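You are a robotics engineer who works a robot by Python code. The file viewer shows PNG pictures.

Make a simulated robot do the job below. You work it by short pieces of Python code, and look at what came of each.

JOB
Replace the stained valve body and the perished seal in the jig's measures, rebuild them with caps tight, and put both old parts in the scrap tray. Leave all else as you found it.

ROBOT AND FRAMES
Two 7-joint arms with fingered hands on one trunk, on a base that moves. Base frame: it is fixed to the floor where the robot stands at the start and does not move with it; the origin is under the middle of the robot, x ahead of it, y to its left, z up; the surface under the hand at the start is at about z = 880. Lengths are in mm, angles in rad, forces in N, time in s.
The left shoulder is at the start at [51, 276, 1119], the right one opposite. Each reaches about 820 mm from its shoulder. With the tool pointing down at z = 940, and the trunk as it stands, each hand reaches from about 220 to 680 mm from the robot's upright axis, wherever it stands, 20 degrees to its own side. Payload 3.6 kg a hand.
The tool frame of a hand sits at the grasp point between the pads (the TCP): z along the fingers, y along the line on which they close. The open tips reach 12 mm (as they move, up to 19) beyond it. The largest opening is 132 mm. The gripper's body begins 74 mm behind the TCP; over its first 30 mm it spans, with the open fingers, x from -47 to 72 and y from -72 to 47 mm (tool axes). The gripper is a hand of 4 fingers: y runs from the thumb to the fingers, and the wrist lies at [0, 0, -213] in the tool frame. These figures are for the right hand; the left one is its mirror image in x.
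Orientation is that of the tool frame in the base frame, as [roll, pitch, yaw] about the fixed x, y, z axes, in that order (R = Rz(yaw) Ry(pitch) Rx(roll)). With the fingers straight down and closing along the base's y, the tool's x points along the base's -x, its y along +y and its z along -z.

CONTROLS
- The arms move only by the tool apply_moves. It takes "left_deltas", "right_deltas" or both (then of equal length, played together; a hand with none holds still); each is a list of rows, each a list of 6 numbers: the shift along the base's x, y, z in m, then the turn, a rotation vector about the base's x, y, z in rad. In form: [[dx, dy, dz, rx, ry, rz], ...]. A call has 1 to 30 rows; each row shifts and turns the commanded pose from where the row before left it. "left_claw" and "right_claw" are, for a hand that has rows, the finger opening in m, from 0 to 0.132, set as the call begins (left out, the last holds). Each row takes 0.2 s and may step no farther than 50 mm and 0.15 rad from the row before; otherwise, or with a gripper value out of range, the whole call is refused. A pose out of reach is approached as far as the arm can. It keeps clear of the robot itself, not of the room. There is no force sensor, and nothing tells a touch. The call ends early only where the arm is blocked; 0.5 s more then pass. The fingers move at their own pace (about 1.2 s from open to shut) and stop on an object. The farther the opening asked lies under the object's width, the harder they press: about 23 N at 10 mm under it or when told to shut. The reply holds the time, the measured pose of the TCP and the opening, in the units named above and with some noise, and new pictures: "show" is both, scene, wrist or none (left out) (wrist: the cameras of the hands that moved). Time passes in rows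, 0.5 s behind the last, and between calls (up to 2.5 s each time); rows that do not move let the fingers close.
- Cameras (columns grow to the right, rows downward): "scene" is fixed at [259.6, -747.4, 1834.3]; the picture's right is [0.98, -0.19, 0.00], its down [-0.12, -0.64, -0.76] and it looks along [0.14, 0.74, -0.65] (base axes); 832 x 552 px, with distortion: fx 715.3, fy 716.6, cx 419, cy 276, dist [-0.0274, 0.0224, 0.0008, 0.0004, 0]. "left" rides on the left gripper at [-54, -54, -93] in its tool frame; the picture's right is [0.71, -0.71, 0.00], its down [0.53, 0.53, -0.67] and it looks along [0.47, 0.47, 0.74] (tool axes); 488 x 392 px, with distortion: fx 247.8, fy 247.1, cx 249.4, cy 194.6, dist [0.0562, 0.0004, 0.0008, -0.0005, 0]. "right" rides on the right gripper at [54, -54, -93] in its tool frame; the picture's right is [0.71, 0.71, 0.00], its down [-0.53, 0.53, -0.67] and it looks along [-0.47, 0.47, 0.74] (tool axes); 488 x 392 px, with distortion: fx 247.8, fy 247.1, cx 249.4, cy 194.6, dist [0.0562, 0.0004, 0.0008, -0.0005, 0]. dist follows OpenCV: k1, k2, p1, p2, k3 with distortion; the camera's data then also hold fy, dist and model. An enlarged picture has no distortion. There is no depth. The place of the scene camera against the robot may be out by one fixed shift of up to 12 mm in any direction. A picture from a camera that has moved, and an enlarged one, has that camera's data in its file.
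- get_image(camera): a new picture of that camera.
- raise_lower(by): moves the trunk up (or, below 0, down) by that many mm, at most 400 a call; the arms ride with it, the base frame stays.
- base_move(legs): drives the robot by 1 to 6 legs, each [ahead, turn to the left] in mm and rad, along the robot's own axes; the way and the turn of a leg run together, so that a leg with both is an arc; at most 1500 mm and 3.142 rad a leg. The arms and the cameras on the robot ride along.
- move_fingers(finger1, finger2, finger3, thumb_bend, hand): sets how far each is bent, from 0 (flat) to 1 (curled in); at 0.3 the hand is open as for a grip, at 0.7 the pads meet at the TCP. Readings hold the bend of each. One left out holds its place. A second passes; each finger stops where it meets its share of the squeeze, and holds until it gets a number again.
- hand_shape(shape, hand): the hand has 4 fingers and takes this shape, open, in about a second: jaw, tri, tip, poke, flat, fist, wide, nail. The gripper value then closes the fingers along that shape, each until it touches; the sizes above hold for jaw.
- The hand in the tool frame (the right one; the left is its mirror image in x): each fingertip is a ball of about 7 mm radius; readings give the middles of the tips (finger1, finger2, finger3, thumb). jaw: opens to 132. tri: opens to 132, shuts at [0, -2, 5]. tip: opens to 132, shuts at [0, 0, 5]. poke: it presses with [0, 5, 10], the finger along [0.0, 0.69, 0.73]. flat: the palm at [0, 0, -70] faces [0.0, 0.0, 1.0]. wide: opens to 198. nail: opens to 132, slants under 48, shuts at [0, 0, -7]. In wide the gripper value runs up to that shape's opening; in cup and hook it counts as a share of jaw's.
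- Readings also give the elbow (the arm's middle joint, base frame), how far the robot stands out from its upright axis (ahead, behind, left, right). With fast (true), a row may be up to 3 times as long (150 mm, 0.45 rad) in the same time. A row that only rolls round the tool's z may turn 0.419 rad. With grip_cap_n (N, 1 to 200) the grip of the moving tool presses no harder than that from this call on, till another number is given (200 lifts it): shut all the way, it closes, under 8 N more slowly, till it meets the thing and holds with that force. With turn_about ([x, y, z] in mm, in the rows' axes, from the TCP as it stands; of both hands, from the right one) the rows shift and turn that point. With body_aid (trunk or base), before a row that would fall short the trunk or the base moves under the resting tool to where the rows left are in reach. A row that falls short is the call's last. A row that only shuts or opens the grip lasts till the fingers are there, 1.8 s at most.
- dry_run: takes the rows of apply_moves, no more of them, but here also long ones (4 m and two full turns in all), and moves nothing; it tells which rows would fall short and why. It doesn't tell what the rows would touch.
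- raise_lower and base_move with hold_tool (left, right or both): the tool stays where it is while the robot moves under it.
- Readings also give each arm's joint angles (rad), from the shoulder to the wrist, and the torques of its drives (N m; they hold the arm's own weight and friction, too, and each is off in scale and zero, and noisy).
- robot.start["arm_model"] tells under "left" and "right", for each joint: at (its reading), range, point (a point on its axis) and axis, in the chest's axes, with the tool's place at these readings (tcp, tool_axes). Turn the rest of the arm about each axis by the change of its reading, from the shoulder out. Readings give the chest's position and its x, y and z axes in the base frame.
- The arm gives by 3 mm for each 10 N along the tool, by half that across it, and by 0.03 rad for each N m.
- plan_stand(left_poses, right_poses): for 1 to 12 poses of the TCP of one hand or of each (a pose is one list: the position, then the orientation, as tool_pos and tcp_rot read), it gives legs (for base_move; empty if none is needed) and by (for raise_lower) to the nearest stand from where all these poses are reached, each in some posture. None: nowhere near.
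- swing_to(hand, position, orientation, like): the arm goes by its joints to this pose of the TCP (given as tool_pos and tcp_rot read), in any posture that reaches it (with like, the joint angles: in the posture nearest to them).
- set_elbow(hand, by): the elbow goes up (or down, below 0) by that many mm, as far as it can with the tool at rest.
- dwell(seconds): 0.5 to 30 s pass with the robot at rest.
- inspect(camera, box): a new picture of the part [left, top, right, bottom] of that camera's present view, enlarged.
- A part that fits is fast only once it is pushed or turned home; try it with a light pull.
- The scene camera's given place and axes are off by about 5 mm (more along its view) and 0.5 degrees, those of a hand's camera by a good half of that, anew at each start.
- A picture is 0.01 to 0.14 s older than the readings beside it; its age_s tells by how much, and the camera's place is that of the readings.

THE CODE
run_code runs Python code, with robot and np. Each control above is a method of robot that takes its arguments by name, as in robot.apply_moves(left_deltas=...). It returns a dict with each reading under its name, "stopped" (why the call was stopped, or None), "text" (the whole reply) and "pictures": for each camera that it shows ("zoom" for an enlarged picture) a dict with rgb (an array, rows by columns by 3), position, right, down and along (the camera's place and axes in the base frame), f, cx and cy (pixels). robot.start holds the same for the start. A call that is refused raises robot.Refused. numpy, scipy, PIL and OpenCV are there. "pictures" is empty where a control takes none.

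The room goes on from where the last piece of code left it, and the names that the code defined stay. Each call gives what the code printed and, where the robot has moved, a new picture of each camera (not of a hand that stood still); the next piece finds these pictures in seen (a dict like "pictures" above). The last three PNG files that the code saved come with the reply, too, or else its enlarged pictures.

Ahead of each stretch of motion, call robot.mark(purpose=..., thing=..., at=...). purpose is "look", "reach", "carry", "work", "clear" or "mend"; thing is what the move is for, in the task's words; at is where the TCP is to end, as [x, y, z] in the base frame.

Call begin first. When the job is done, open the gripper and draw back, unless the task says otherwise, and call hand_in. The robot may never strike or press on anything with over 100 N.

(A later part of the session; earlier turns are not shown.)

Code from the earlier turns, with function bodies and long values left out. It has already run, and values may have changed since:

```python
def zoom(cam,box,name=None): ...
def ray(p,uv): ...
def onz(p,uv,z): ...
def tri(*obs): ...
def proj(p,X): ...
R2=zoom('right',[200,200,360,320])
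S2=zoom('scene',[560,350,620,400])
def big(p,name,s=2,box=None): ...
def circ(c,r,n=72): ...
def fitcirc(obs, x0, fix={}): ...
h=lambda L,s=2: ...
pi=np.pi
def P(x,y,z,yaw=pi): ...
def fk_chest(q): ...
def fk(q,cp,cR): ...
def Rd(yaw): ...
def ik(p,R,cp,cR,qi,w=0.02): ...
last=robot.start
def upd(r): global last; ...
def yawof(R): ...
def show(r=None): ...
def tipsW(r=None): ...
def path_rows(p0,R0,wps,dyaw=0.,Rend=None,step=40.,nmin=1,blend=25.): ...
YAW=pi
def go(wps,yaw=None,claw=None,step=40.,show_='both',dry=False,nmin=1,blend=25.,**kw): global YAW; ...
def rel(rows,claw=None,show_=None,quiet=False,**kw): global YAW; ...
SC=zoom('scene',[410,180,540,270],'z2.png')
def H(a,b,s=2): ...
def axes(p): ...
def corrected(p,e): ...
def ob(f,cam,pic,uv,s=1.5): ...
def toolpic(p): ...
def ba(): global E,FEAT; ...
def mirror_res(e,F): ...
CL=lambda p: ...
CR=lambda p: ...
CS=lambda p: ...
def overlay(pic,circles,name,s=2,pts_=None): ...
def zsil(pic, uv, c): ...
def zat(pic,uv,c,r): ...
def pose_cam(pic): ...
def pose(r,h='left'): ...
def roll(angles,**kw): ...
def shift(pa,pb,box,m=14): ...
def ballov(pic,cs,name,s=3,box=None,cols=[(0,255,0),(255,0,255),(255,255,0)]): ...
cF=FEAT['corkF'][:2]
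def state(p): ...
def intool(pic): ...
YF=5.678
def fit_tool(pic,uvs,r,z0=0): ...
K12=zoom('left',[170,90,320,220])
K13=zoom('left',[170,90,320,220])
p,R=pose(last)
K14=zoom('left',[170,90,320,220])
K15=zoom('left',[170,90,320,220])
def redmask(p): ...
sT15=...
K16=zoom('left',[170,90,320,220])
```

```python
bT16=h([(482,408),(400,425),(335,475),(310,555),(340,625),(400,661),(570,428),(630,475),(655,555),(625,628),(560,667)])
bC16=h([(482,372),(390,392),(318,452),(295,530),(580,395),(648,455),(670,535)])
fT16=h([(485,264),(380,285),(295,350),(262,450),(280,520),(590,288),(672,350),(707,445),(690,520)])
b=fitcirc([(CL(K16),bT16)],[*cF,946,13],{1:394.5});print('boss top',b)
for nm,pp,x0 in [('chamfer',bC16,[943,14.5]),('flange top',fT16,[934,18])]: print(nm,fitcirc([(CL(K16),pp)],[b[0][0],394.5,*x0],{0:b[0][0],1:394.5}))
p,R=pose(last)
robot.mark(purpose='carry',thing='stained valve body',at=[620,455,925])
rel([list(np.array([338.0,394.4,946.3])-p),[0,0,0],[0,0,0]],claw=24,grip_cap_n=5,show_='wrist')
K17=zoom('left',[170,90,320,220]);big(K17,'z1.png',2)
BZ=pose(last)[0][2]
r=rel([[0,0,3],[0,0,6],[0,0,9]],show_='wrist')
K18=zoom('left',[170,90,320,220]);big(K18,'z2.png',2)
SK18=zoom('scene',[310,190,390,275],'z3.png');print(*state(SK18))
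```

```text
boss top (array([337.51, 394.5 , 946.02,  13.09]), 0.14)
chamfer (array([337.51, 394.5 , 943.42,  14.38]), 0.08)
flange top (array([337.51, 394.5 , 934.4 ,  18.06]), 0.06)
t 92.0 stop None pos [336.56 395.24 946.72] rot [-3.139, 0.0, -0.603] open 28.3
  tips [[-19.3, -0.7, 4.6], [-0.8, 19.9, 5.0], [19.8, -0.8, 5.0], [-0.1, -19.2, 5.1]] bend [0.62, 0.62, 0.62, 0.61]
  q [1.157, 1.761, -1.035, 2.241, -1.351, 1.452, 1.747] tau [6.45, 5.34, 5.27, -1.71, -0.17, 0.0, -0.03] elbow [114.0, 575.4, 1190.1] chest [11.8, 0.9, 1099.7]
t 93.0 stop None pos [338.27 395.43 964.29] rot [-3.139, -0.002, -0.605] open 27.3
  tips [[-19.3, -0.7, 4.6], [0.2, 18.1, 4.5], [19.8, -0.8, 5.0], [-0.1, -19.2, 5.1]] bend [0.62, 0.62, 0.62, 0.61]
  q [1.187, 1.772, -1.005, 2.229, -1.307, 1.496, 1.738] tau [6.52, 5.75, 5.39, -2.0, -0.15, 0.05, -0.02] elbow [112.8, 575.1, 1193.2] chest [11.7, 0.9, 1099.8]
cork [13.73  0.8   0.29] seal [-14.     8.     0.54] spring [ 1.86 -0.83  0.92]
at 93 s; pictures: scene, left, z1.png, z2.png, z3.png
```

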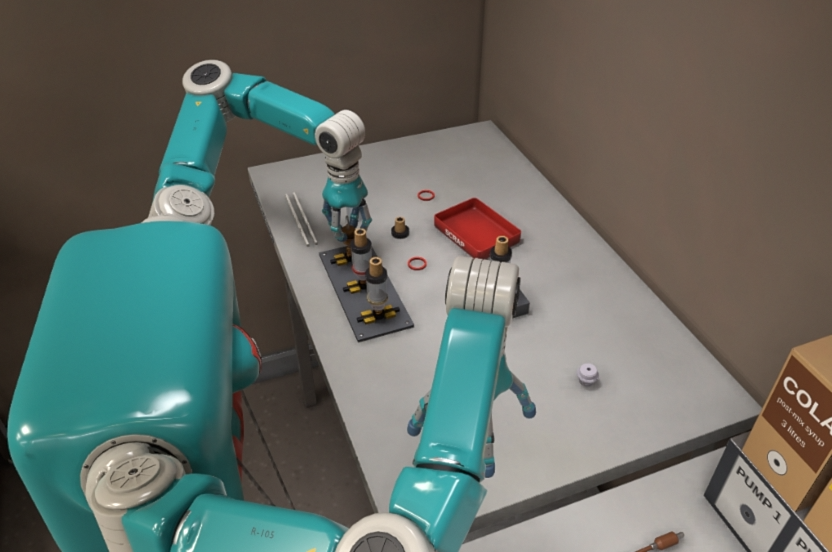

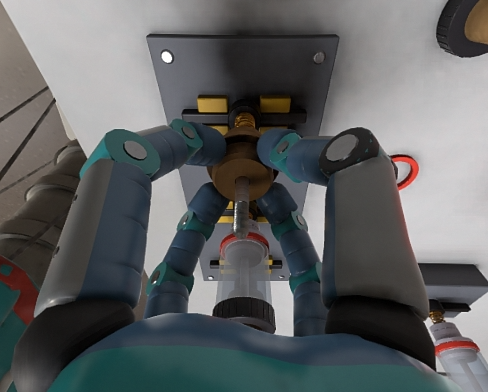

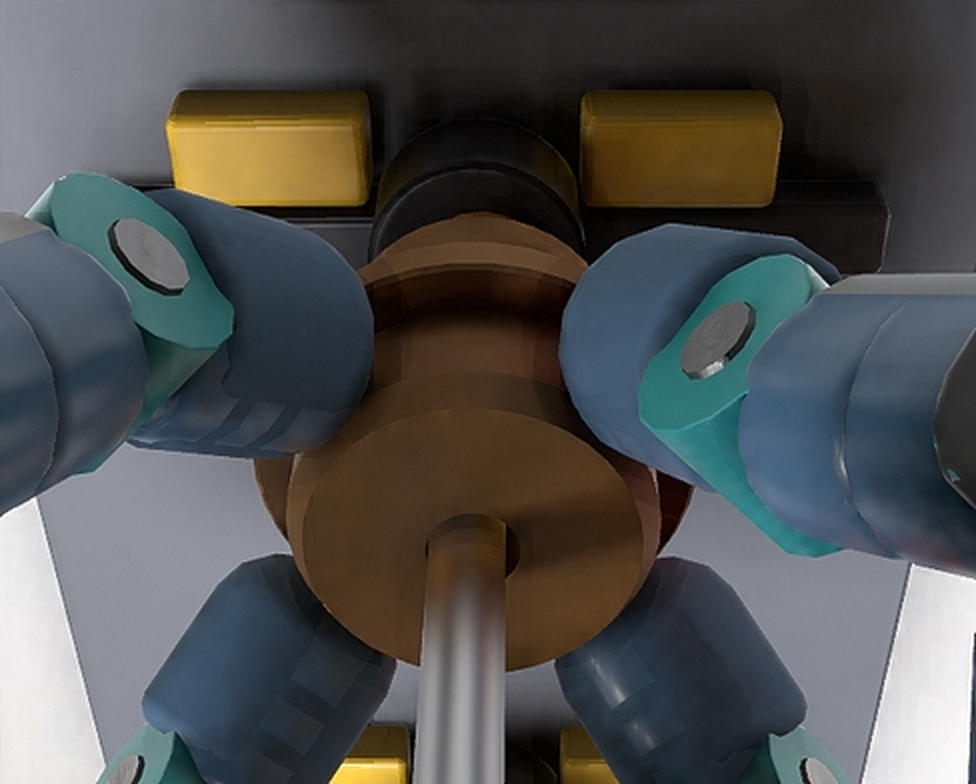

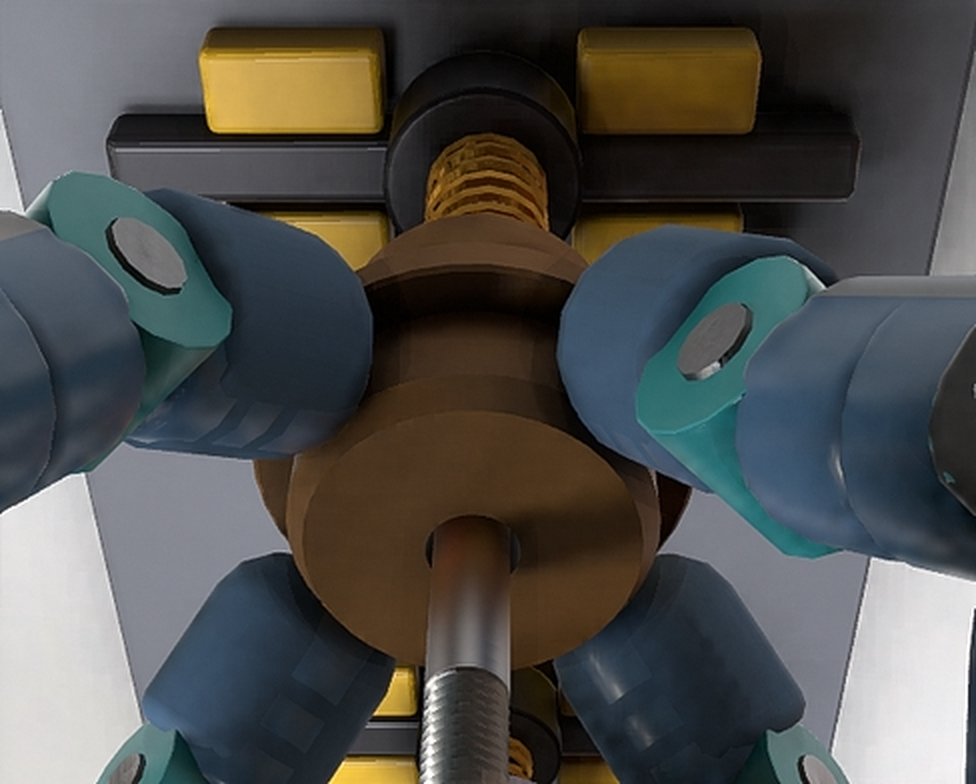

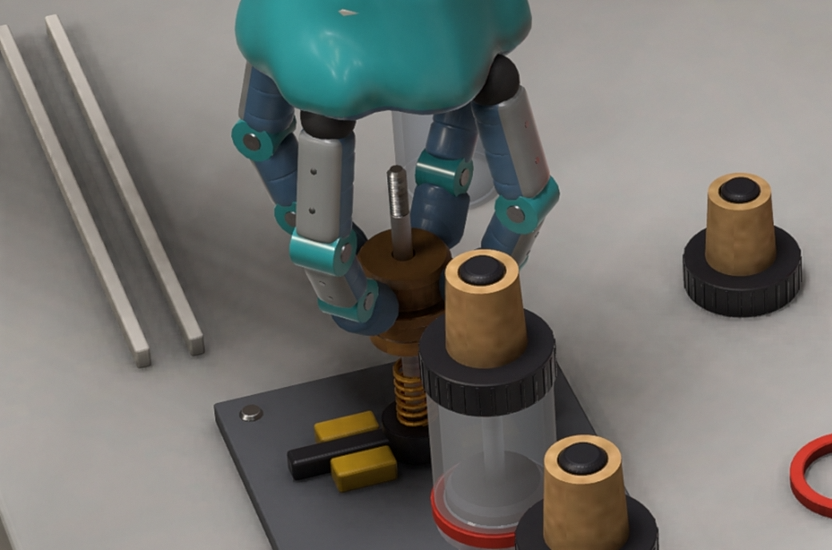

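```python
r=rel([[-0.5,-0.6,8],[0,0,14],[0,0,16],[0,0,16],[0,0,14],[0,0,9]],show_='wrist')
K19=zoom('left',[170,40,320,220]);big(K19,'z2.png',2)
SK19=zoom('scene',[310,190,390,275],'z3.png');print(*state(SK19))
TR=[onz(CS(SC),uv,908) for uv in [(166,215),(412,108),(698,310),(440,437)]];print(TR,np.mean(TR,0))
print('tray h',zsil(CS(SC),(166,215),onz(CS(SC),(166,283),880)[:2]))
```

```text
t 94.8 stop None pos [ 337.74  394.34 1041.73] rot [-3.139, -0.002, -0.605] open 28.0
  tips [[-19.3, -0.7, 4.6], [0.2, 18.1, 4.5], [19.8, -0.8, 5.0], [-0.1, -19.2, 5.1]] bend [0.62, 0.62, 0.62, 0.62]
  q [1.367, 1.772, -0.946, 2.142, -1.159, 1.696, 1.726] tau [5.9, 3.54, 5.15, -2.09, -0.16, 0.0, 0.02] elbow [114.8, 570.3, 1208.9] chest [12.2, 0.5, 1099.6]
cork [-7.55  3.01  0.46] seal [-14.     9.     0.48] spring [ 1.92 -0.7   0.89]
[array([531.54, 484.64, 908.  ]), array([633.19, 532.79, 908.  ]), array([700.81, 396.69, 908.  ]), array([596.26, 345.64, 908.  ])] [615.45 439.94 908.  ]
tray h (np.float64(910.0549539483075), np.float64(0.42095299240554435))
at 95 s; pictures: scene, left, z2.png, z3.png
```

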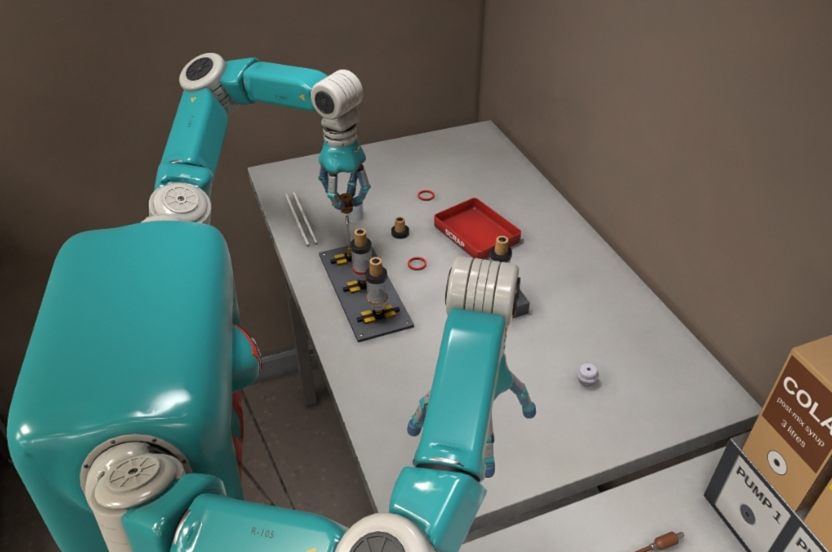

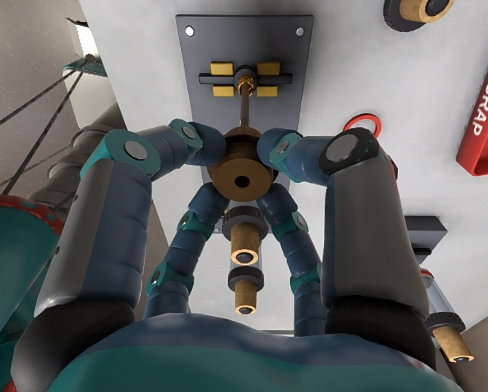

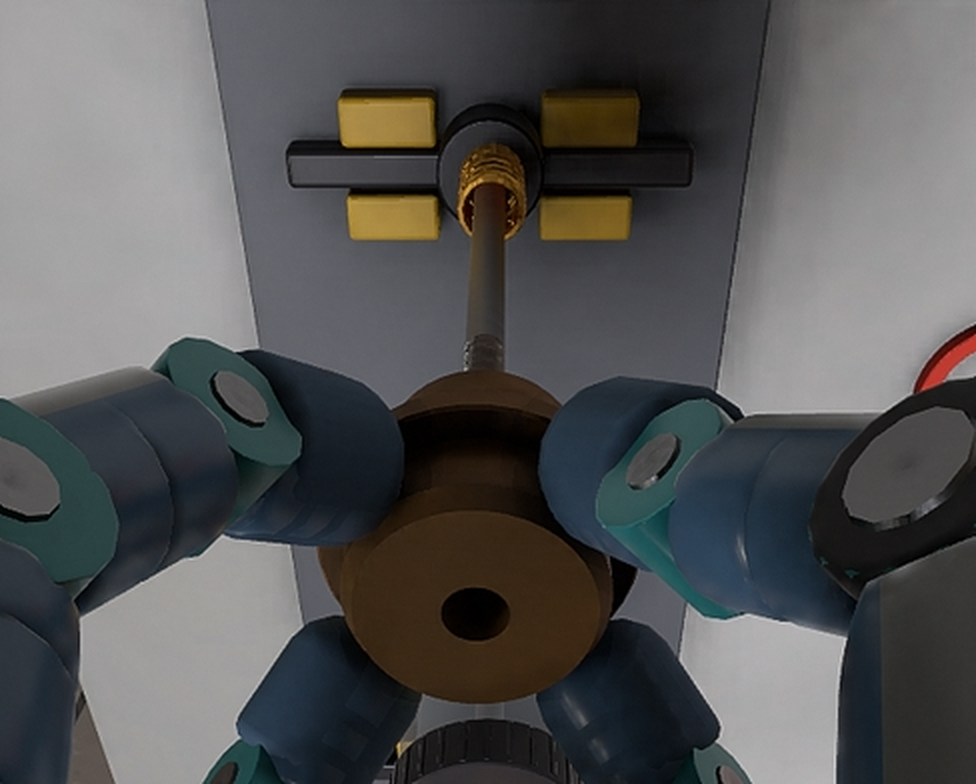

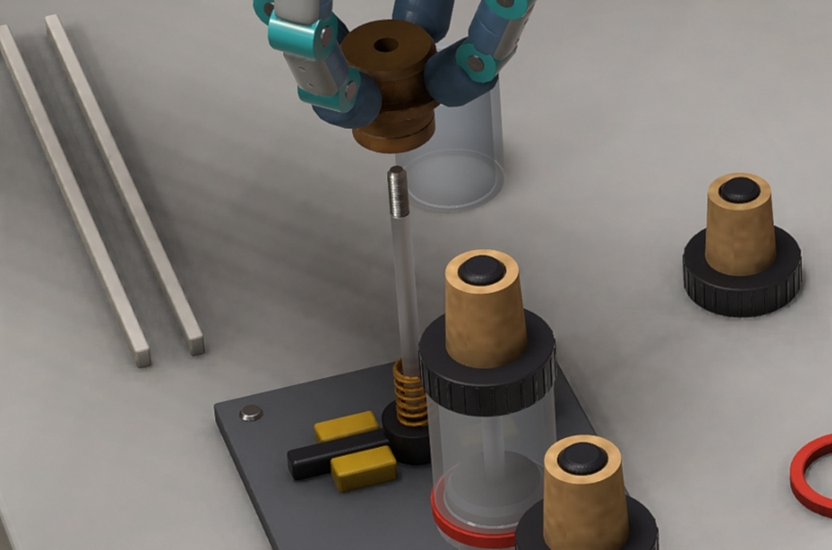

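```python
pc=pose_cam(K19)[0]
bb=fitcirc([(CS(SK19),[(353,131),(360,143),(378,151),(395,153),(415,150),(430,141),(436,128)])],[338,394.5,1010,12],{1:394.5});print('base bottom',bb,'TCP',pc)
print('boss top',fitcirc([(CS(SK19),[(386,45)])],[338,394.5,1040,0],{1:394.5,3:0}), 'stem top',zsil(CS(SK19),(397,169),cF))
BODYH=pc[2]-bb[0][2];print(BODYH)
go([(450,420,1042),(597,468,985),(597,468,925)],yaw=YF-0.4,dry=True)
r=go([(450,420,1042),(597,468,985),(597,468,924)],yaw=YF-0.4,step=36,blend=30)
K20=zoom('left',[170,90,320,220])
SK20=zoom('scene',[410,180,540,270],'z3.png')
```

```text
base bottom (array([ 338.37,  394.5 , 1011.56,   12.43]), 0.21) TCP [ 337.89  394.69 1041.67]
boss top (array([ 337.65,  394.5 , 1041.98,    0.  ]), 0.0) stem top (np.float64(996.7844991381609), np.float64(0.27853658105245394))
30.111384704493048
10 every row is in reach
left fingertips at the last pose, as now bent (base frame): [[586.0, 486.0, 919.0], [581.0, 458.0, 919.0], [608.0, 452.0, 919.0], [613.0, 479.0, 919.0]]
t 97.4 stop None pos [596.14 467.81 922.65] rot [3.135, 0.004, -1.006] open 27.9
  tips [[-19.1, -0.5, 4.3], [0.2, 18.1, 4.5], [19.8, -0.8, 5.0], [-0.2, -18.4, 4.0]] bend [0.62, 0.63, 0.62, 0.61]
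  q [1.386, 0.979, -1.114, 0.757, -1.62, 1.642, 0.623] tau [14.74, 5.28, 3.75, -0.74, -0.19, -0.06, -0.06] elbow [307.3, 457.3, 1118.1] chest [12.5, 0.6, 1099.6]
at 97 s; pictures: scene, left, z3.png
```

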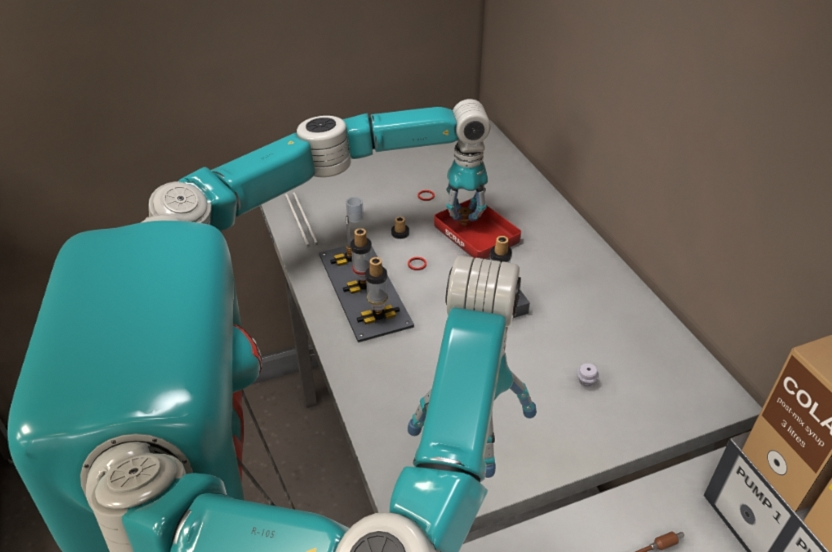

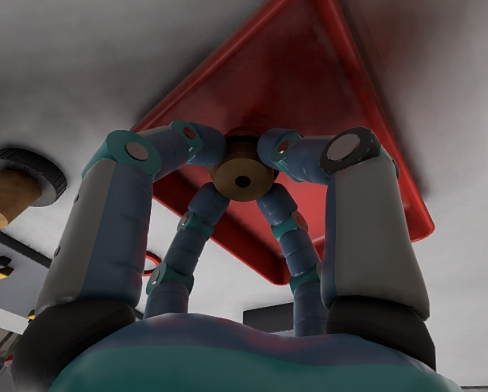

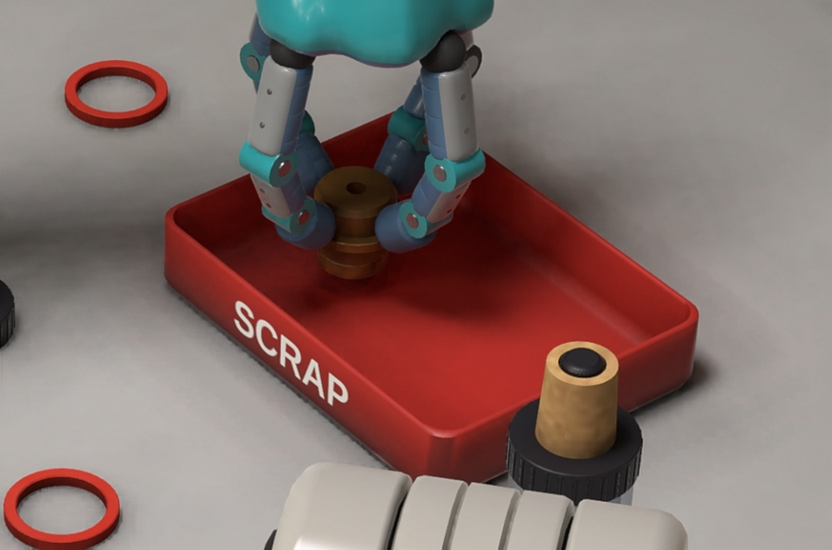

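```python
rel([[0,0,-5.5],[0,0,-3.3]],show_='wrist')
K21=zoom('left',[170,90,320,220]);print(shift(K20,K21,(150,210,330,330)))
robot.mark(purpose='clear',thing='stained valve body',at=[555,430,1075])
rel([[0,0,0]],claw=48,quiet=True)
r=go([(596,468,975),(555,430,1075)],step=36)
SK21=zoom('scene',[410,180,540,270],'z3.png')
print(last['robot x, y, heading'],last['stands out'])
```

```text
t 98.3 stop None pos [597.33 468.96 914.66] rot [3.135, 0.004, -1.006] open 27.2
  tips [[-19.1, -0.5, 4.3], [0.2, 18.1, 4.5], [19.8, -0.8, 5.0], [0.7, -20.0, 5.2]] bend [0.62, 0.63, 0.62, 0.62]
  q [1.375, 0.97, -1.115, 0.747, -1.621, 1.627, 0.618] tau [14.05, 5.1, 3.58, -0.1, -0.08, -0.02, 0.01] elbow [307.6, 453.7, 1115.0] chest [12.3, 0.5, 1099.6]
[ 0.22 -0.62  0.96]
t 101.3 stop None pos [ 554.12  432.45 1074.93] rot [-3.141, 0.001, -1.003] open 48.4
  tips [[-30.2, 0.5, 4.9], [0.2, 30.7, 4.7], [31.2, 0.1, 5.8], [0.2, -29.9, 5.0]] bend [0.56, 0.55, 0.56, 0.55]
  q [1.628, 1.14, -1.126, 1.023, -1.501, 1.892, 0.827] tau [12.71, 3.15, 5.32, -0.72, -0.13, 0.13, -0.01] elbow [280.8, 474.1, 1195.7] chest [10.6, 1.3, 1099.4]
[-5.0, -1.0, 0.001] [613.0, 250.0, 536.0, 512.0]
at 101 s; pictures: scene, left, z3.png
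```

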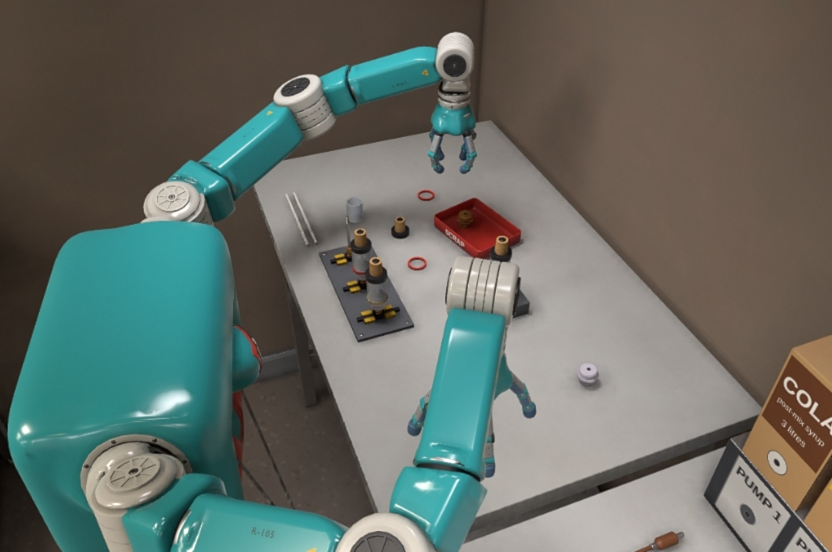

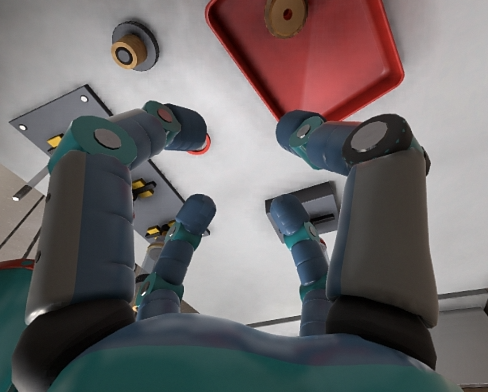

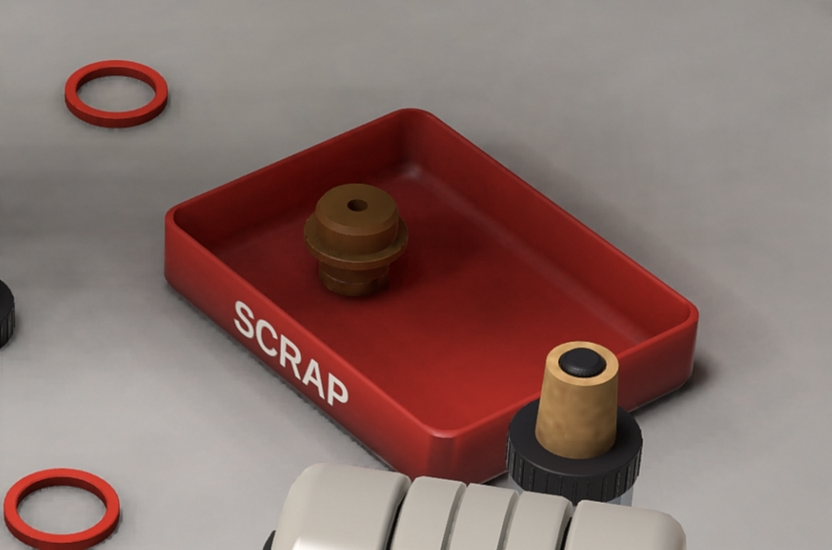

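```python
NB=onz(CS(S2),(402,208),910.4);print(NB,onz(CR(R2),(91,169),910.4))
robot.mark(purpose='reach',thing='spare valve body',at=[float(NB[0]),float(NB[1]),911])
r=upd(robot.base_move(legs=[[0,-0.46]]));show();print(r['robot x, y, heading'],r['right_tool_pos'],r['right_elbow'])
YAW=YAW+((yawof(pose(last)[1])-YAW+pi)%(2*pi)-pi);print(YAW)
```

```text
[701.16   1.75 910.4 ] [698.77   0.61 910.4 ]
t 103.6 stop None pos [ 697.3  159.6 1075.1] rot [-3.139, 0.0, -1.468] open 48.4
  tips [[-30.2, 0.5, 4.9], [0.2, 30.7, 4.7], [31.2, 0.1, 5.8], [0.2, -29.9, 5.0]] bend [0.56, 0.55, 0.56, 0.55]
  q [1.627, 1.14, -1.126, 1.026, -1.501, 1.892, 0.831] tau [13.78, 2.9, 4.77, -0.98, -0.24, -0.03, -0.05] elbow [471.8, 319.0, 1195.2] chest [19.2, 16.0, 1099.3]
[9.2, 21.9, -0.459] [304.7, -362.1, 1106.2] [85.2, -510.2, 1203.9]
4.815185307179586
at 104 s; pictures: scene, right, left
```

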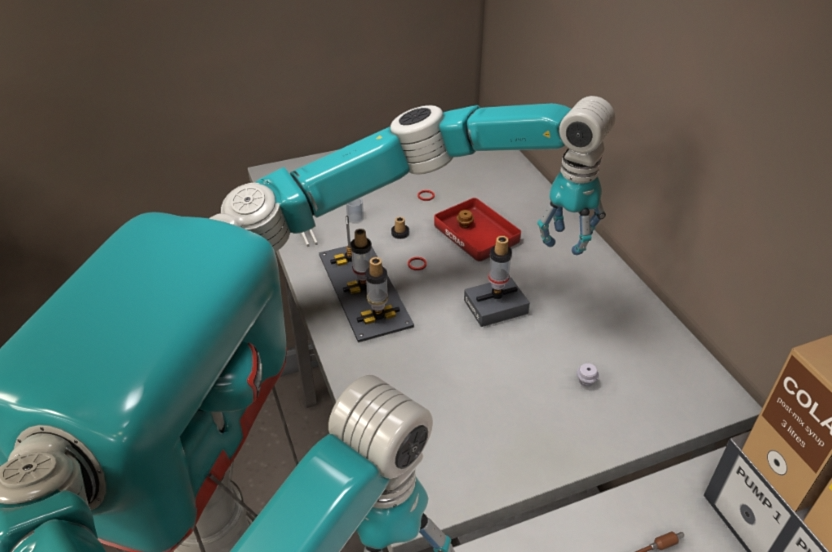

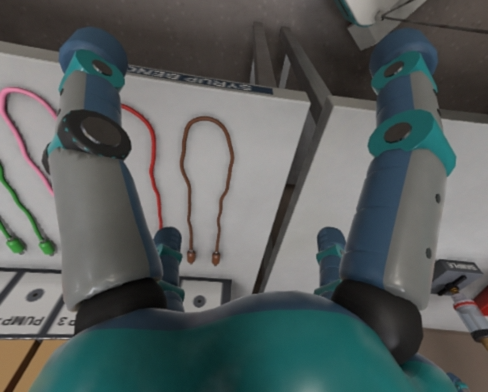

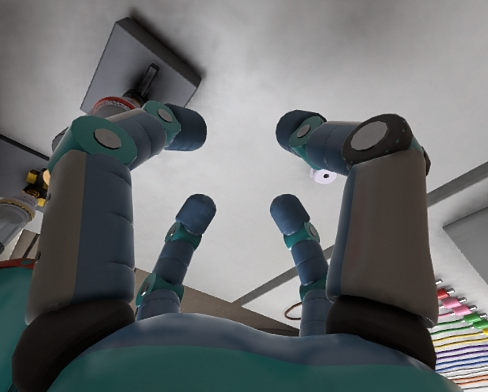

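```python
SS=zoom('scene',[455,225,545,330],'z1.png')
ST=zoom('scene',[530,190,620,265]); ballov(CS(ST),[tipsW()],'z2.png',1.3)
go([(701,10,1010),(701,2,945)],dry=True)
r=go([(701,20,1010),(701,2,975),(701,2,945)],step=36)
K22=zoom('left',[180,80,310,190]);big(K22,'z3.png',2)
SK22=zoom('scene',[550,320,640,400])
```

```text
7 every row is in reach
left fingertips at the last pose, as now bent (base frame): [[697.0, 31.0, 939.0], [670.0, -2.0, 939.0], [704.0, -29.0, 939.0], [730.0, 5.0, 939.0]]
t 105.7 stop None pos [700.31   1.8  944.76] rot [-3.139, 0.0, -1.468] open 48.4
  tips [[-30.2, 0.5, 4.9], [0.2, 30.7, 4.7], [31.2, 0.1, 5.8], [0.2, -29.9, 5.0]] bend [0.56, 0.55, 0.56, 0.55]
  q [1.543, 0.712, -1.197, 0.789, -1.585, 1.653, 0.953] tau [15.8, 4.63, 3.94, -0.66, -0.22, -0.02, -0.03] elbow [488.8, 198.9, 1134.8] chest [19.2, 16.0, 1099.3]
at 106 s; pictures: scene, left, z1.png, z2.png, z3.png
```

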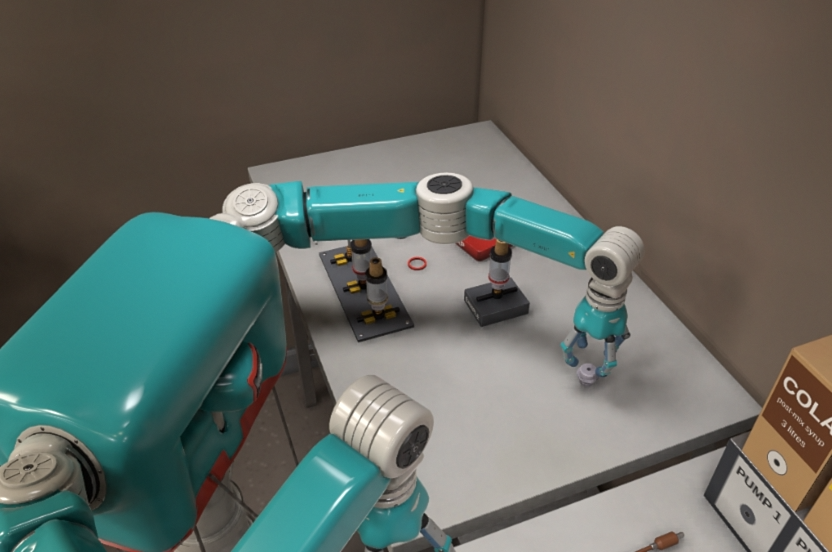

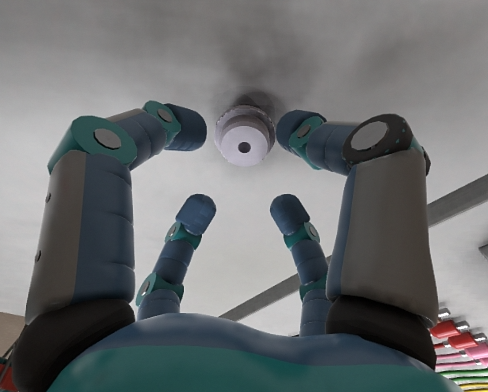

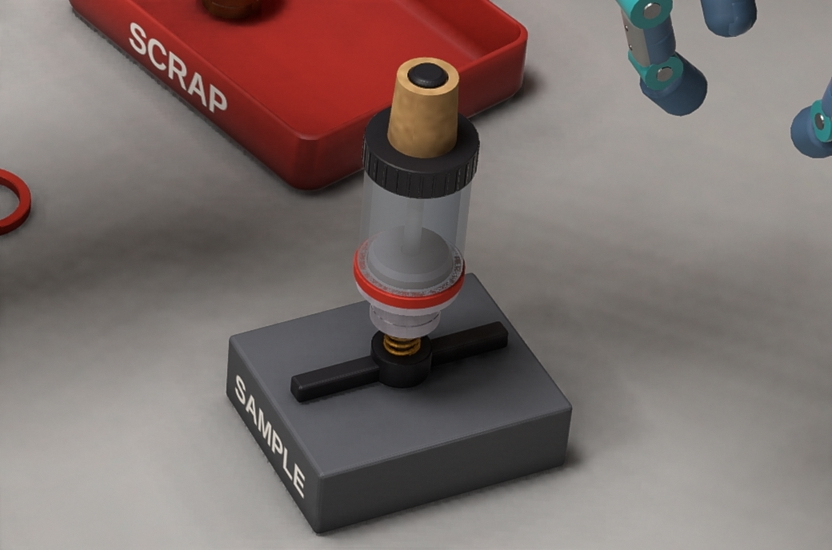

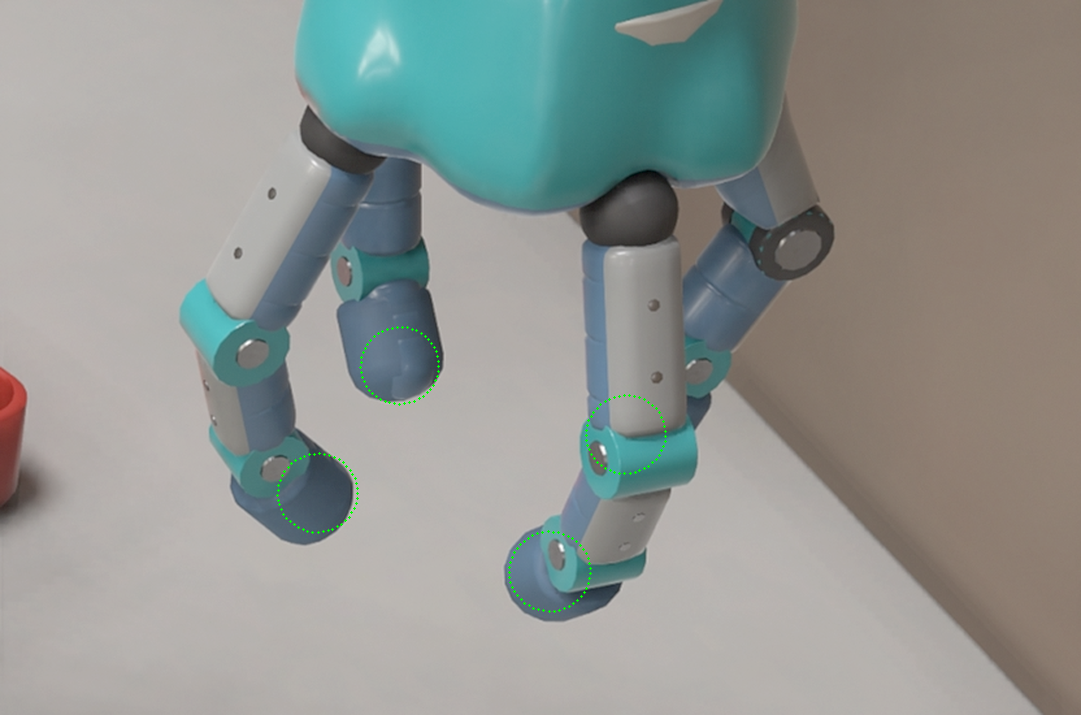

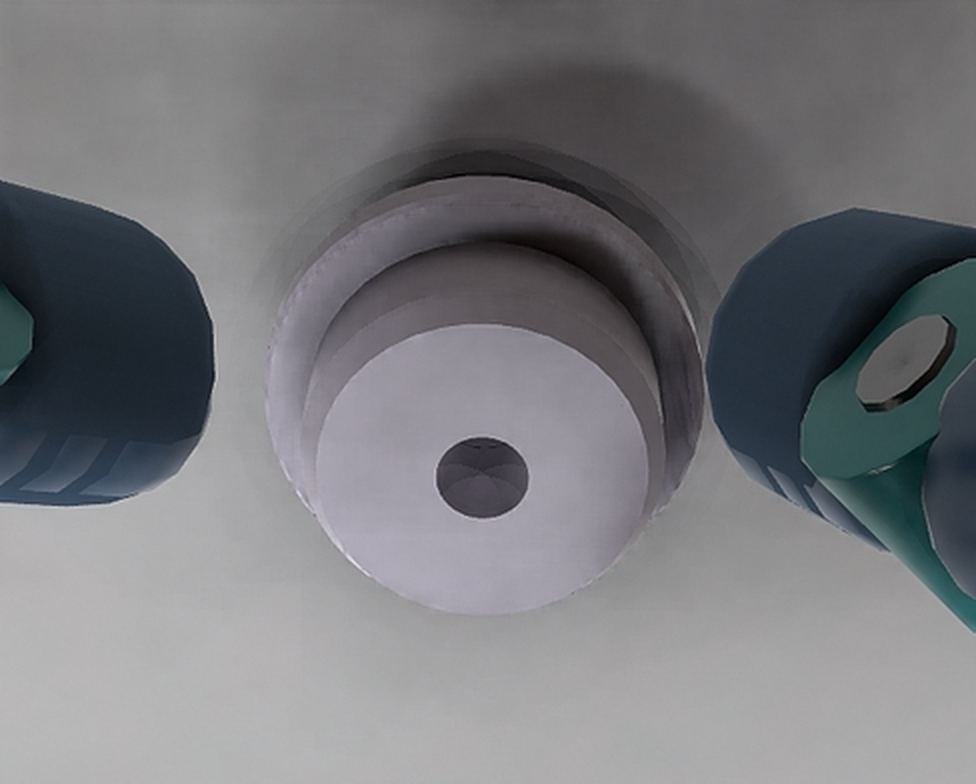

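```python
bT22=h([(483,323),(400,343),(338,398),(317,475),(345,550),(410,600),(483,615),(565,343),(628,398),(649,475),(622,552),(558,598)])
a=fitcirc([(CL(K22),bT22)],[701,2,910,13.1],{3:13.1});b=fitcirc([(CL(K22),bT22)],[701,2,910,13.1],{2:910.6});print(a,b,pose_cam(K22)[0],pose(last)[0])
print(fit_tool(K22,bT22,13.1,34))
p,R=pose(last);pc=pose_cam(K22)[0]
tgt=np.array([*((a[0][:2]+b[0][:2])/2+(p-pc)[:2]),911.0]);print(tgt)
r=go([tgt+[0,0,10],tgt],claw=44,step=16,show_='wrist')
K23=zoom('left',[170,90,320,220]);big(K23,'z1.png',2)
```

```text
(array([699.72,  -0.19, 911.92,  13.1 ]), 0.08) (array([699.2 ,  -0.79, 910.6 ,  13.24]), 0.08) [700.22   1.3  944.61] [700.31   1.8  944.76]
(array([ 1.42,  0.63, 32.74, 13.1 ]), 0.08)
[699.55   0.01 911.  ]
t 106.6 stop None pos [698.58  -0.02 910.8 ] rot [-3.139, 0.0, -1.469] open 45.1
  tips [[-29.0, -0.1, 4.7], [-0.4, 29.3, 4.8], [28.8, 0.4, 5.0], [0.3, -29.0, 5.0]] bend [0.57, 0.57, 0.57, 0.56]
  q [1.491, 0.705, -1.206, 0.81, -1.597, 1.597, 0.965] tau [16.02, 5.24, 4.36, -0.22, -0.17, 0.02, 0.04] elbow [488.0, 199.6, 1116.3] chest [19.3, 15.9, 1099.3]
at 107 s; pictures: scene, left, z1.png
```

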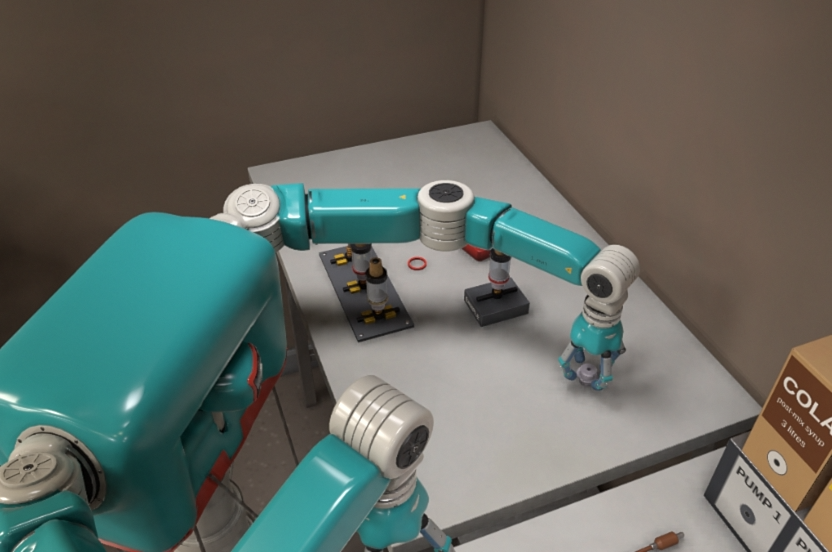

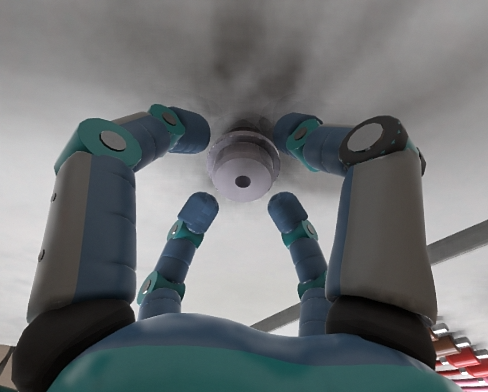

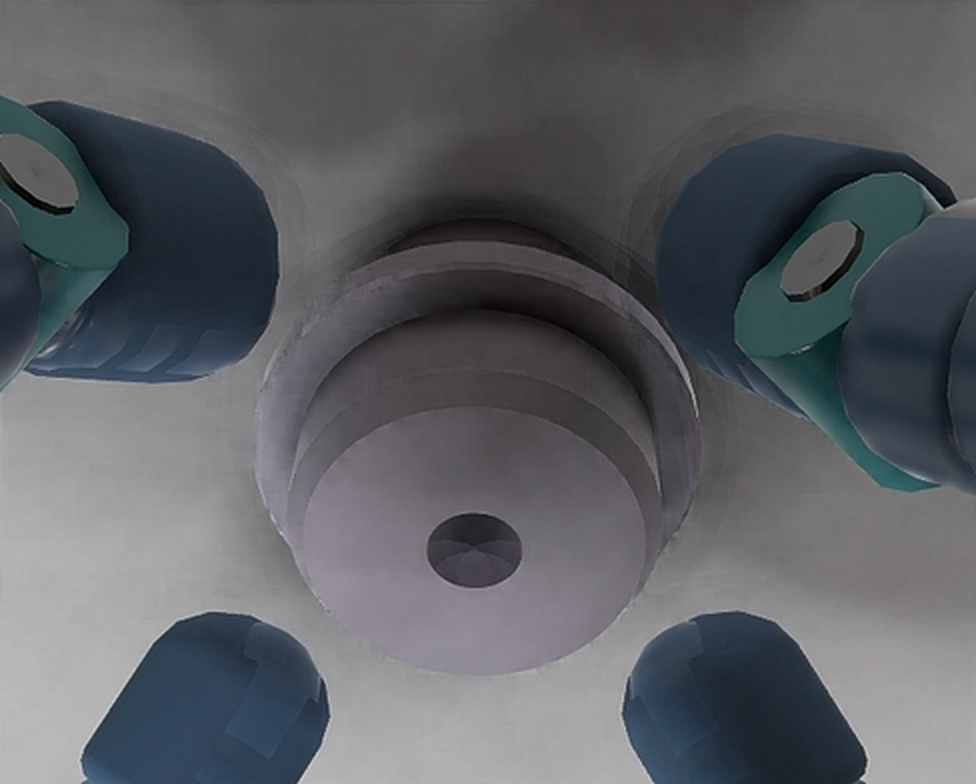

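```python
robot.mark(purpose='carry',thing='spare valve body',at=[338,394.5,947])
rel([[0,0,0.3],[0,0,0],[0,0,0]],claw=24,grip_cap_n=5,show_='wrist')
K24=zoom('left',[170,90,320,220]);big(K24,'z1.png',2)
go([(698,0,960),(560,90,1085)],dry=True)
```

```text
t 108.3 stop None pos [699.06   0.44 911.51] rot [-3.139, 0.0, -1.468] open 25.3
  tips [[-19.1, -0.2, 5.4], [-0.3, 19.7, 5.3], [19.6, 0.3, 5.0], [-0.3, -17.9, 4.9]] bend [0.63, 0.62, 0.62, 0.63]
  q [1.492, 0.7, -1.206, 0.799, -1.597, 1.599, 0.96] tau [15.56, 4.62, 3.47, -0.27, -0.07, 0.04, 0.02] elbow [486.5, 198.3, 1120.9] chest [19.1, 16.1, 1099.3]
8 every row is in reach
left fingertips at the last pose, as now bent (base frame): [[559.0, 109.0, 1079.0], [541.0, 88.0, 1079.0], [563.0, 70.0, 1079.0], [580.0, 92.0, 1079.0]]
at 108 s; pictures: scene, left, z1.png
```

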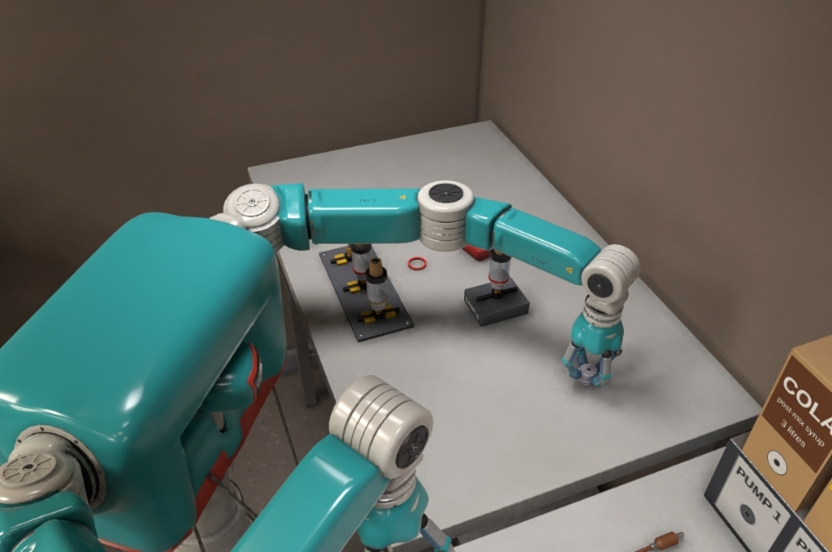

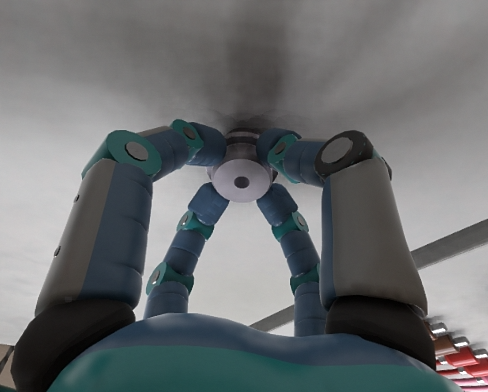

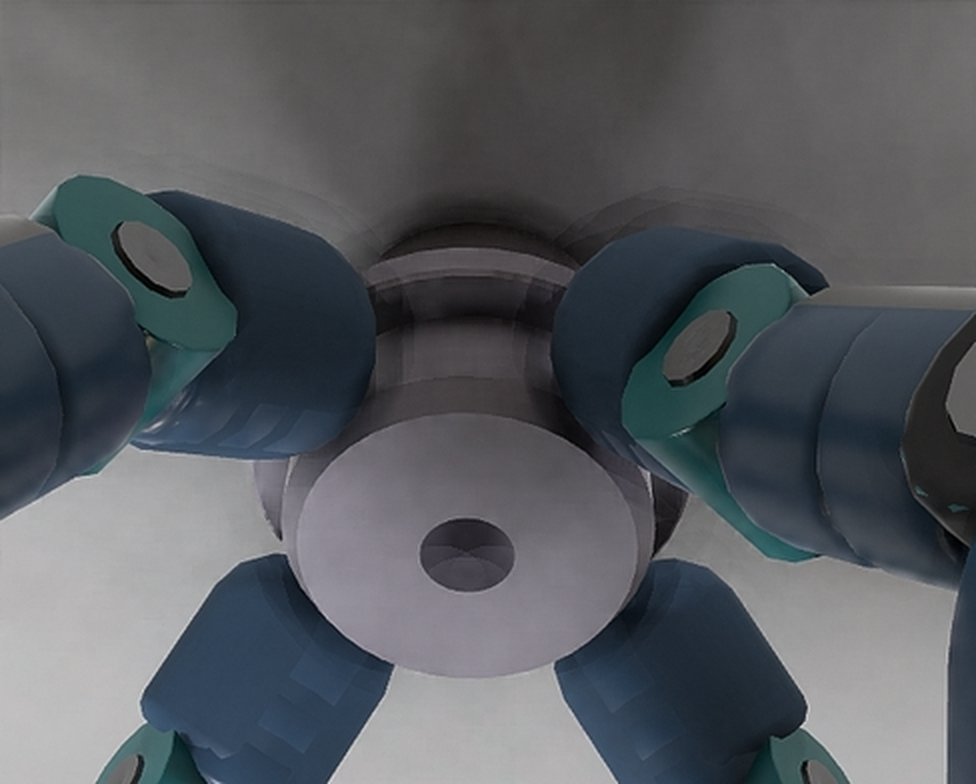

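```python
r=go([(699,0,975),(575,105,1072),(492,223,1072)],yaw=YF-0.46,step=36,blend=30,show_='wrist')
K25=zoom('left',[170,90,320,220]);print(shift(K24,K25,(160,215,310,335)))
r=upd(robot.base_move(legs=[[0,0.459]]));show();print(r['robot x, y, heading'])
YAW=YAW+((yawof(pose(last)[1])-YAW+pi)%(2*pi)-pi);print(YAW)
K26=zoom('left',[170,20,320,220]);big(K26,'z1.png',2)
SK26=zoom('scene',[310,170,390,275],'z3.png')
```

```text
t 111.4 stop None pos [ 491.83  222.48 1070.4 ] rot [3.138, 0.004, -1.07] open 25.9
  tips [[-19.1, -0.2, 5.4], [-0.3, 19.7, 5.3], [19.6, 0.3, 5.0], [-0.3, -17.9, 4.9]] bend [0.63, 0.62, 0.62, 0.63]
  q [1.501, 1.749, -1.005, 2.07, -1.115, 1.777, 1.71] tau [6.85, 2.43, 5.26, -2.61, -0.11, 0.11, -0.07] elbow [369.5, 474.8, 1214.5] chest [19.0, 16.2, 1099.3]
[0.08 0.77 0.65]
t 113.7 stop None pos [ 357.7  395.5 1070.7] rot [-3.14, 0.003, -0.604] open 25.9
  tips [[-19.1, -0.2, 5.4], [-0.3, 19.7, 5.3], [19.6, 0.3, 5.0], [-0.3, -17.9, 4.9]] bend [0.63, 0.62, 0.62, 0.63]
  q [1.501, 1.751, -1.004, 2.072, -1.119, 1.777, 1.717] tau [6.39, 1.9, 5.12, -2.7, -0.15, 0.03, -0.05] elbow [132.0, 566.9, 1213.2] chest [24.1, 0.4, 1099.9]
[12.6, -1.3, -0.006]
5.679185307179586
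at 114 s; pictures: scene, right, left, z1.png, z3.png
```

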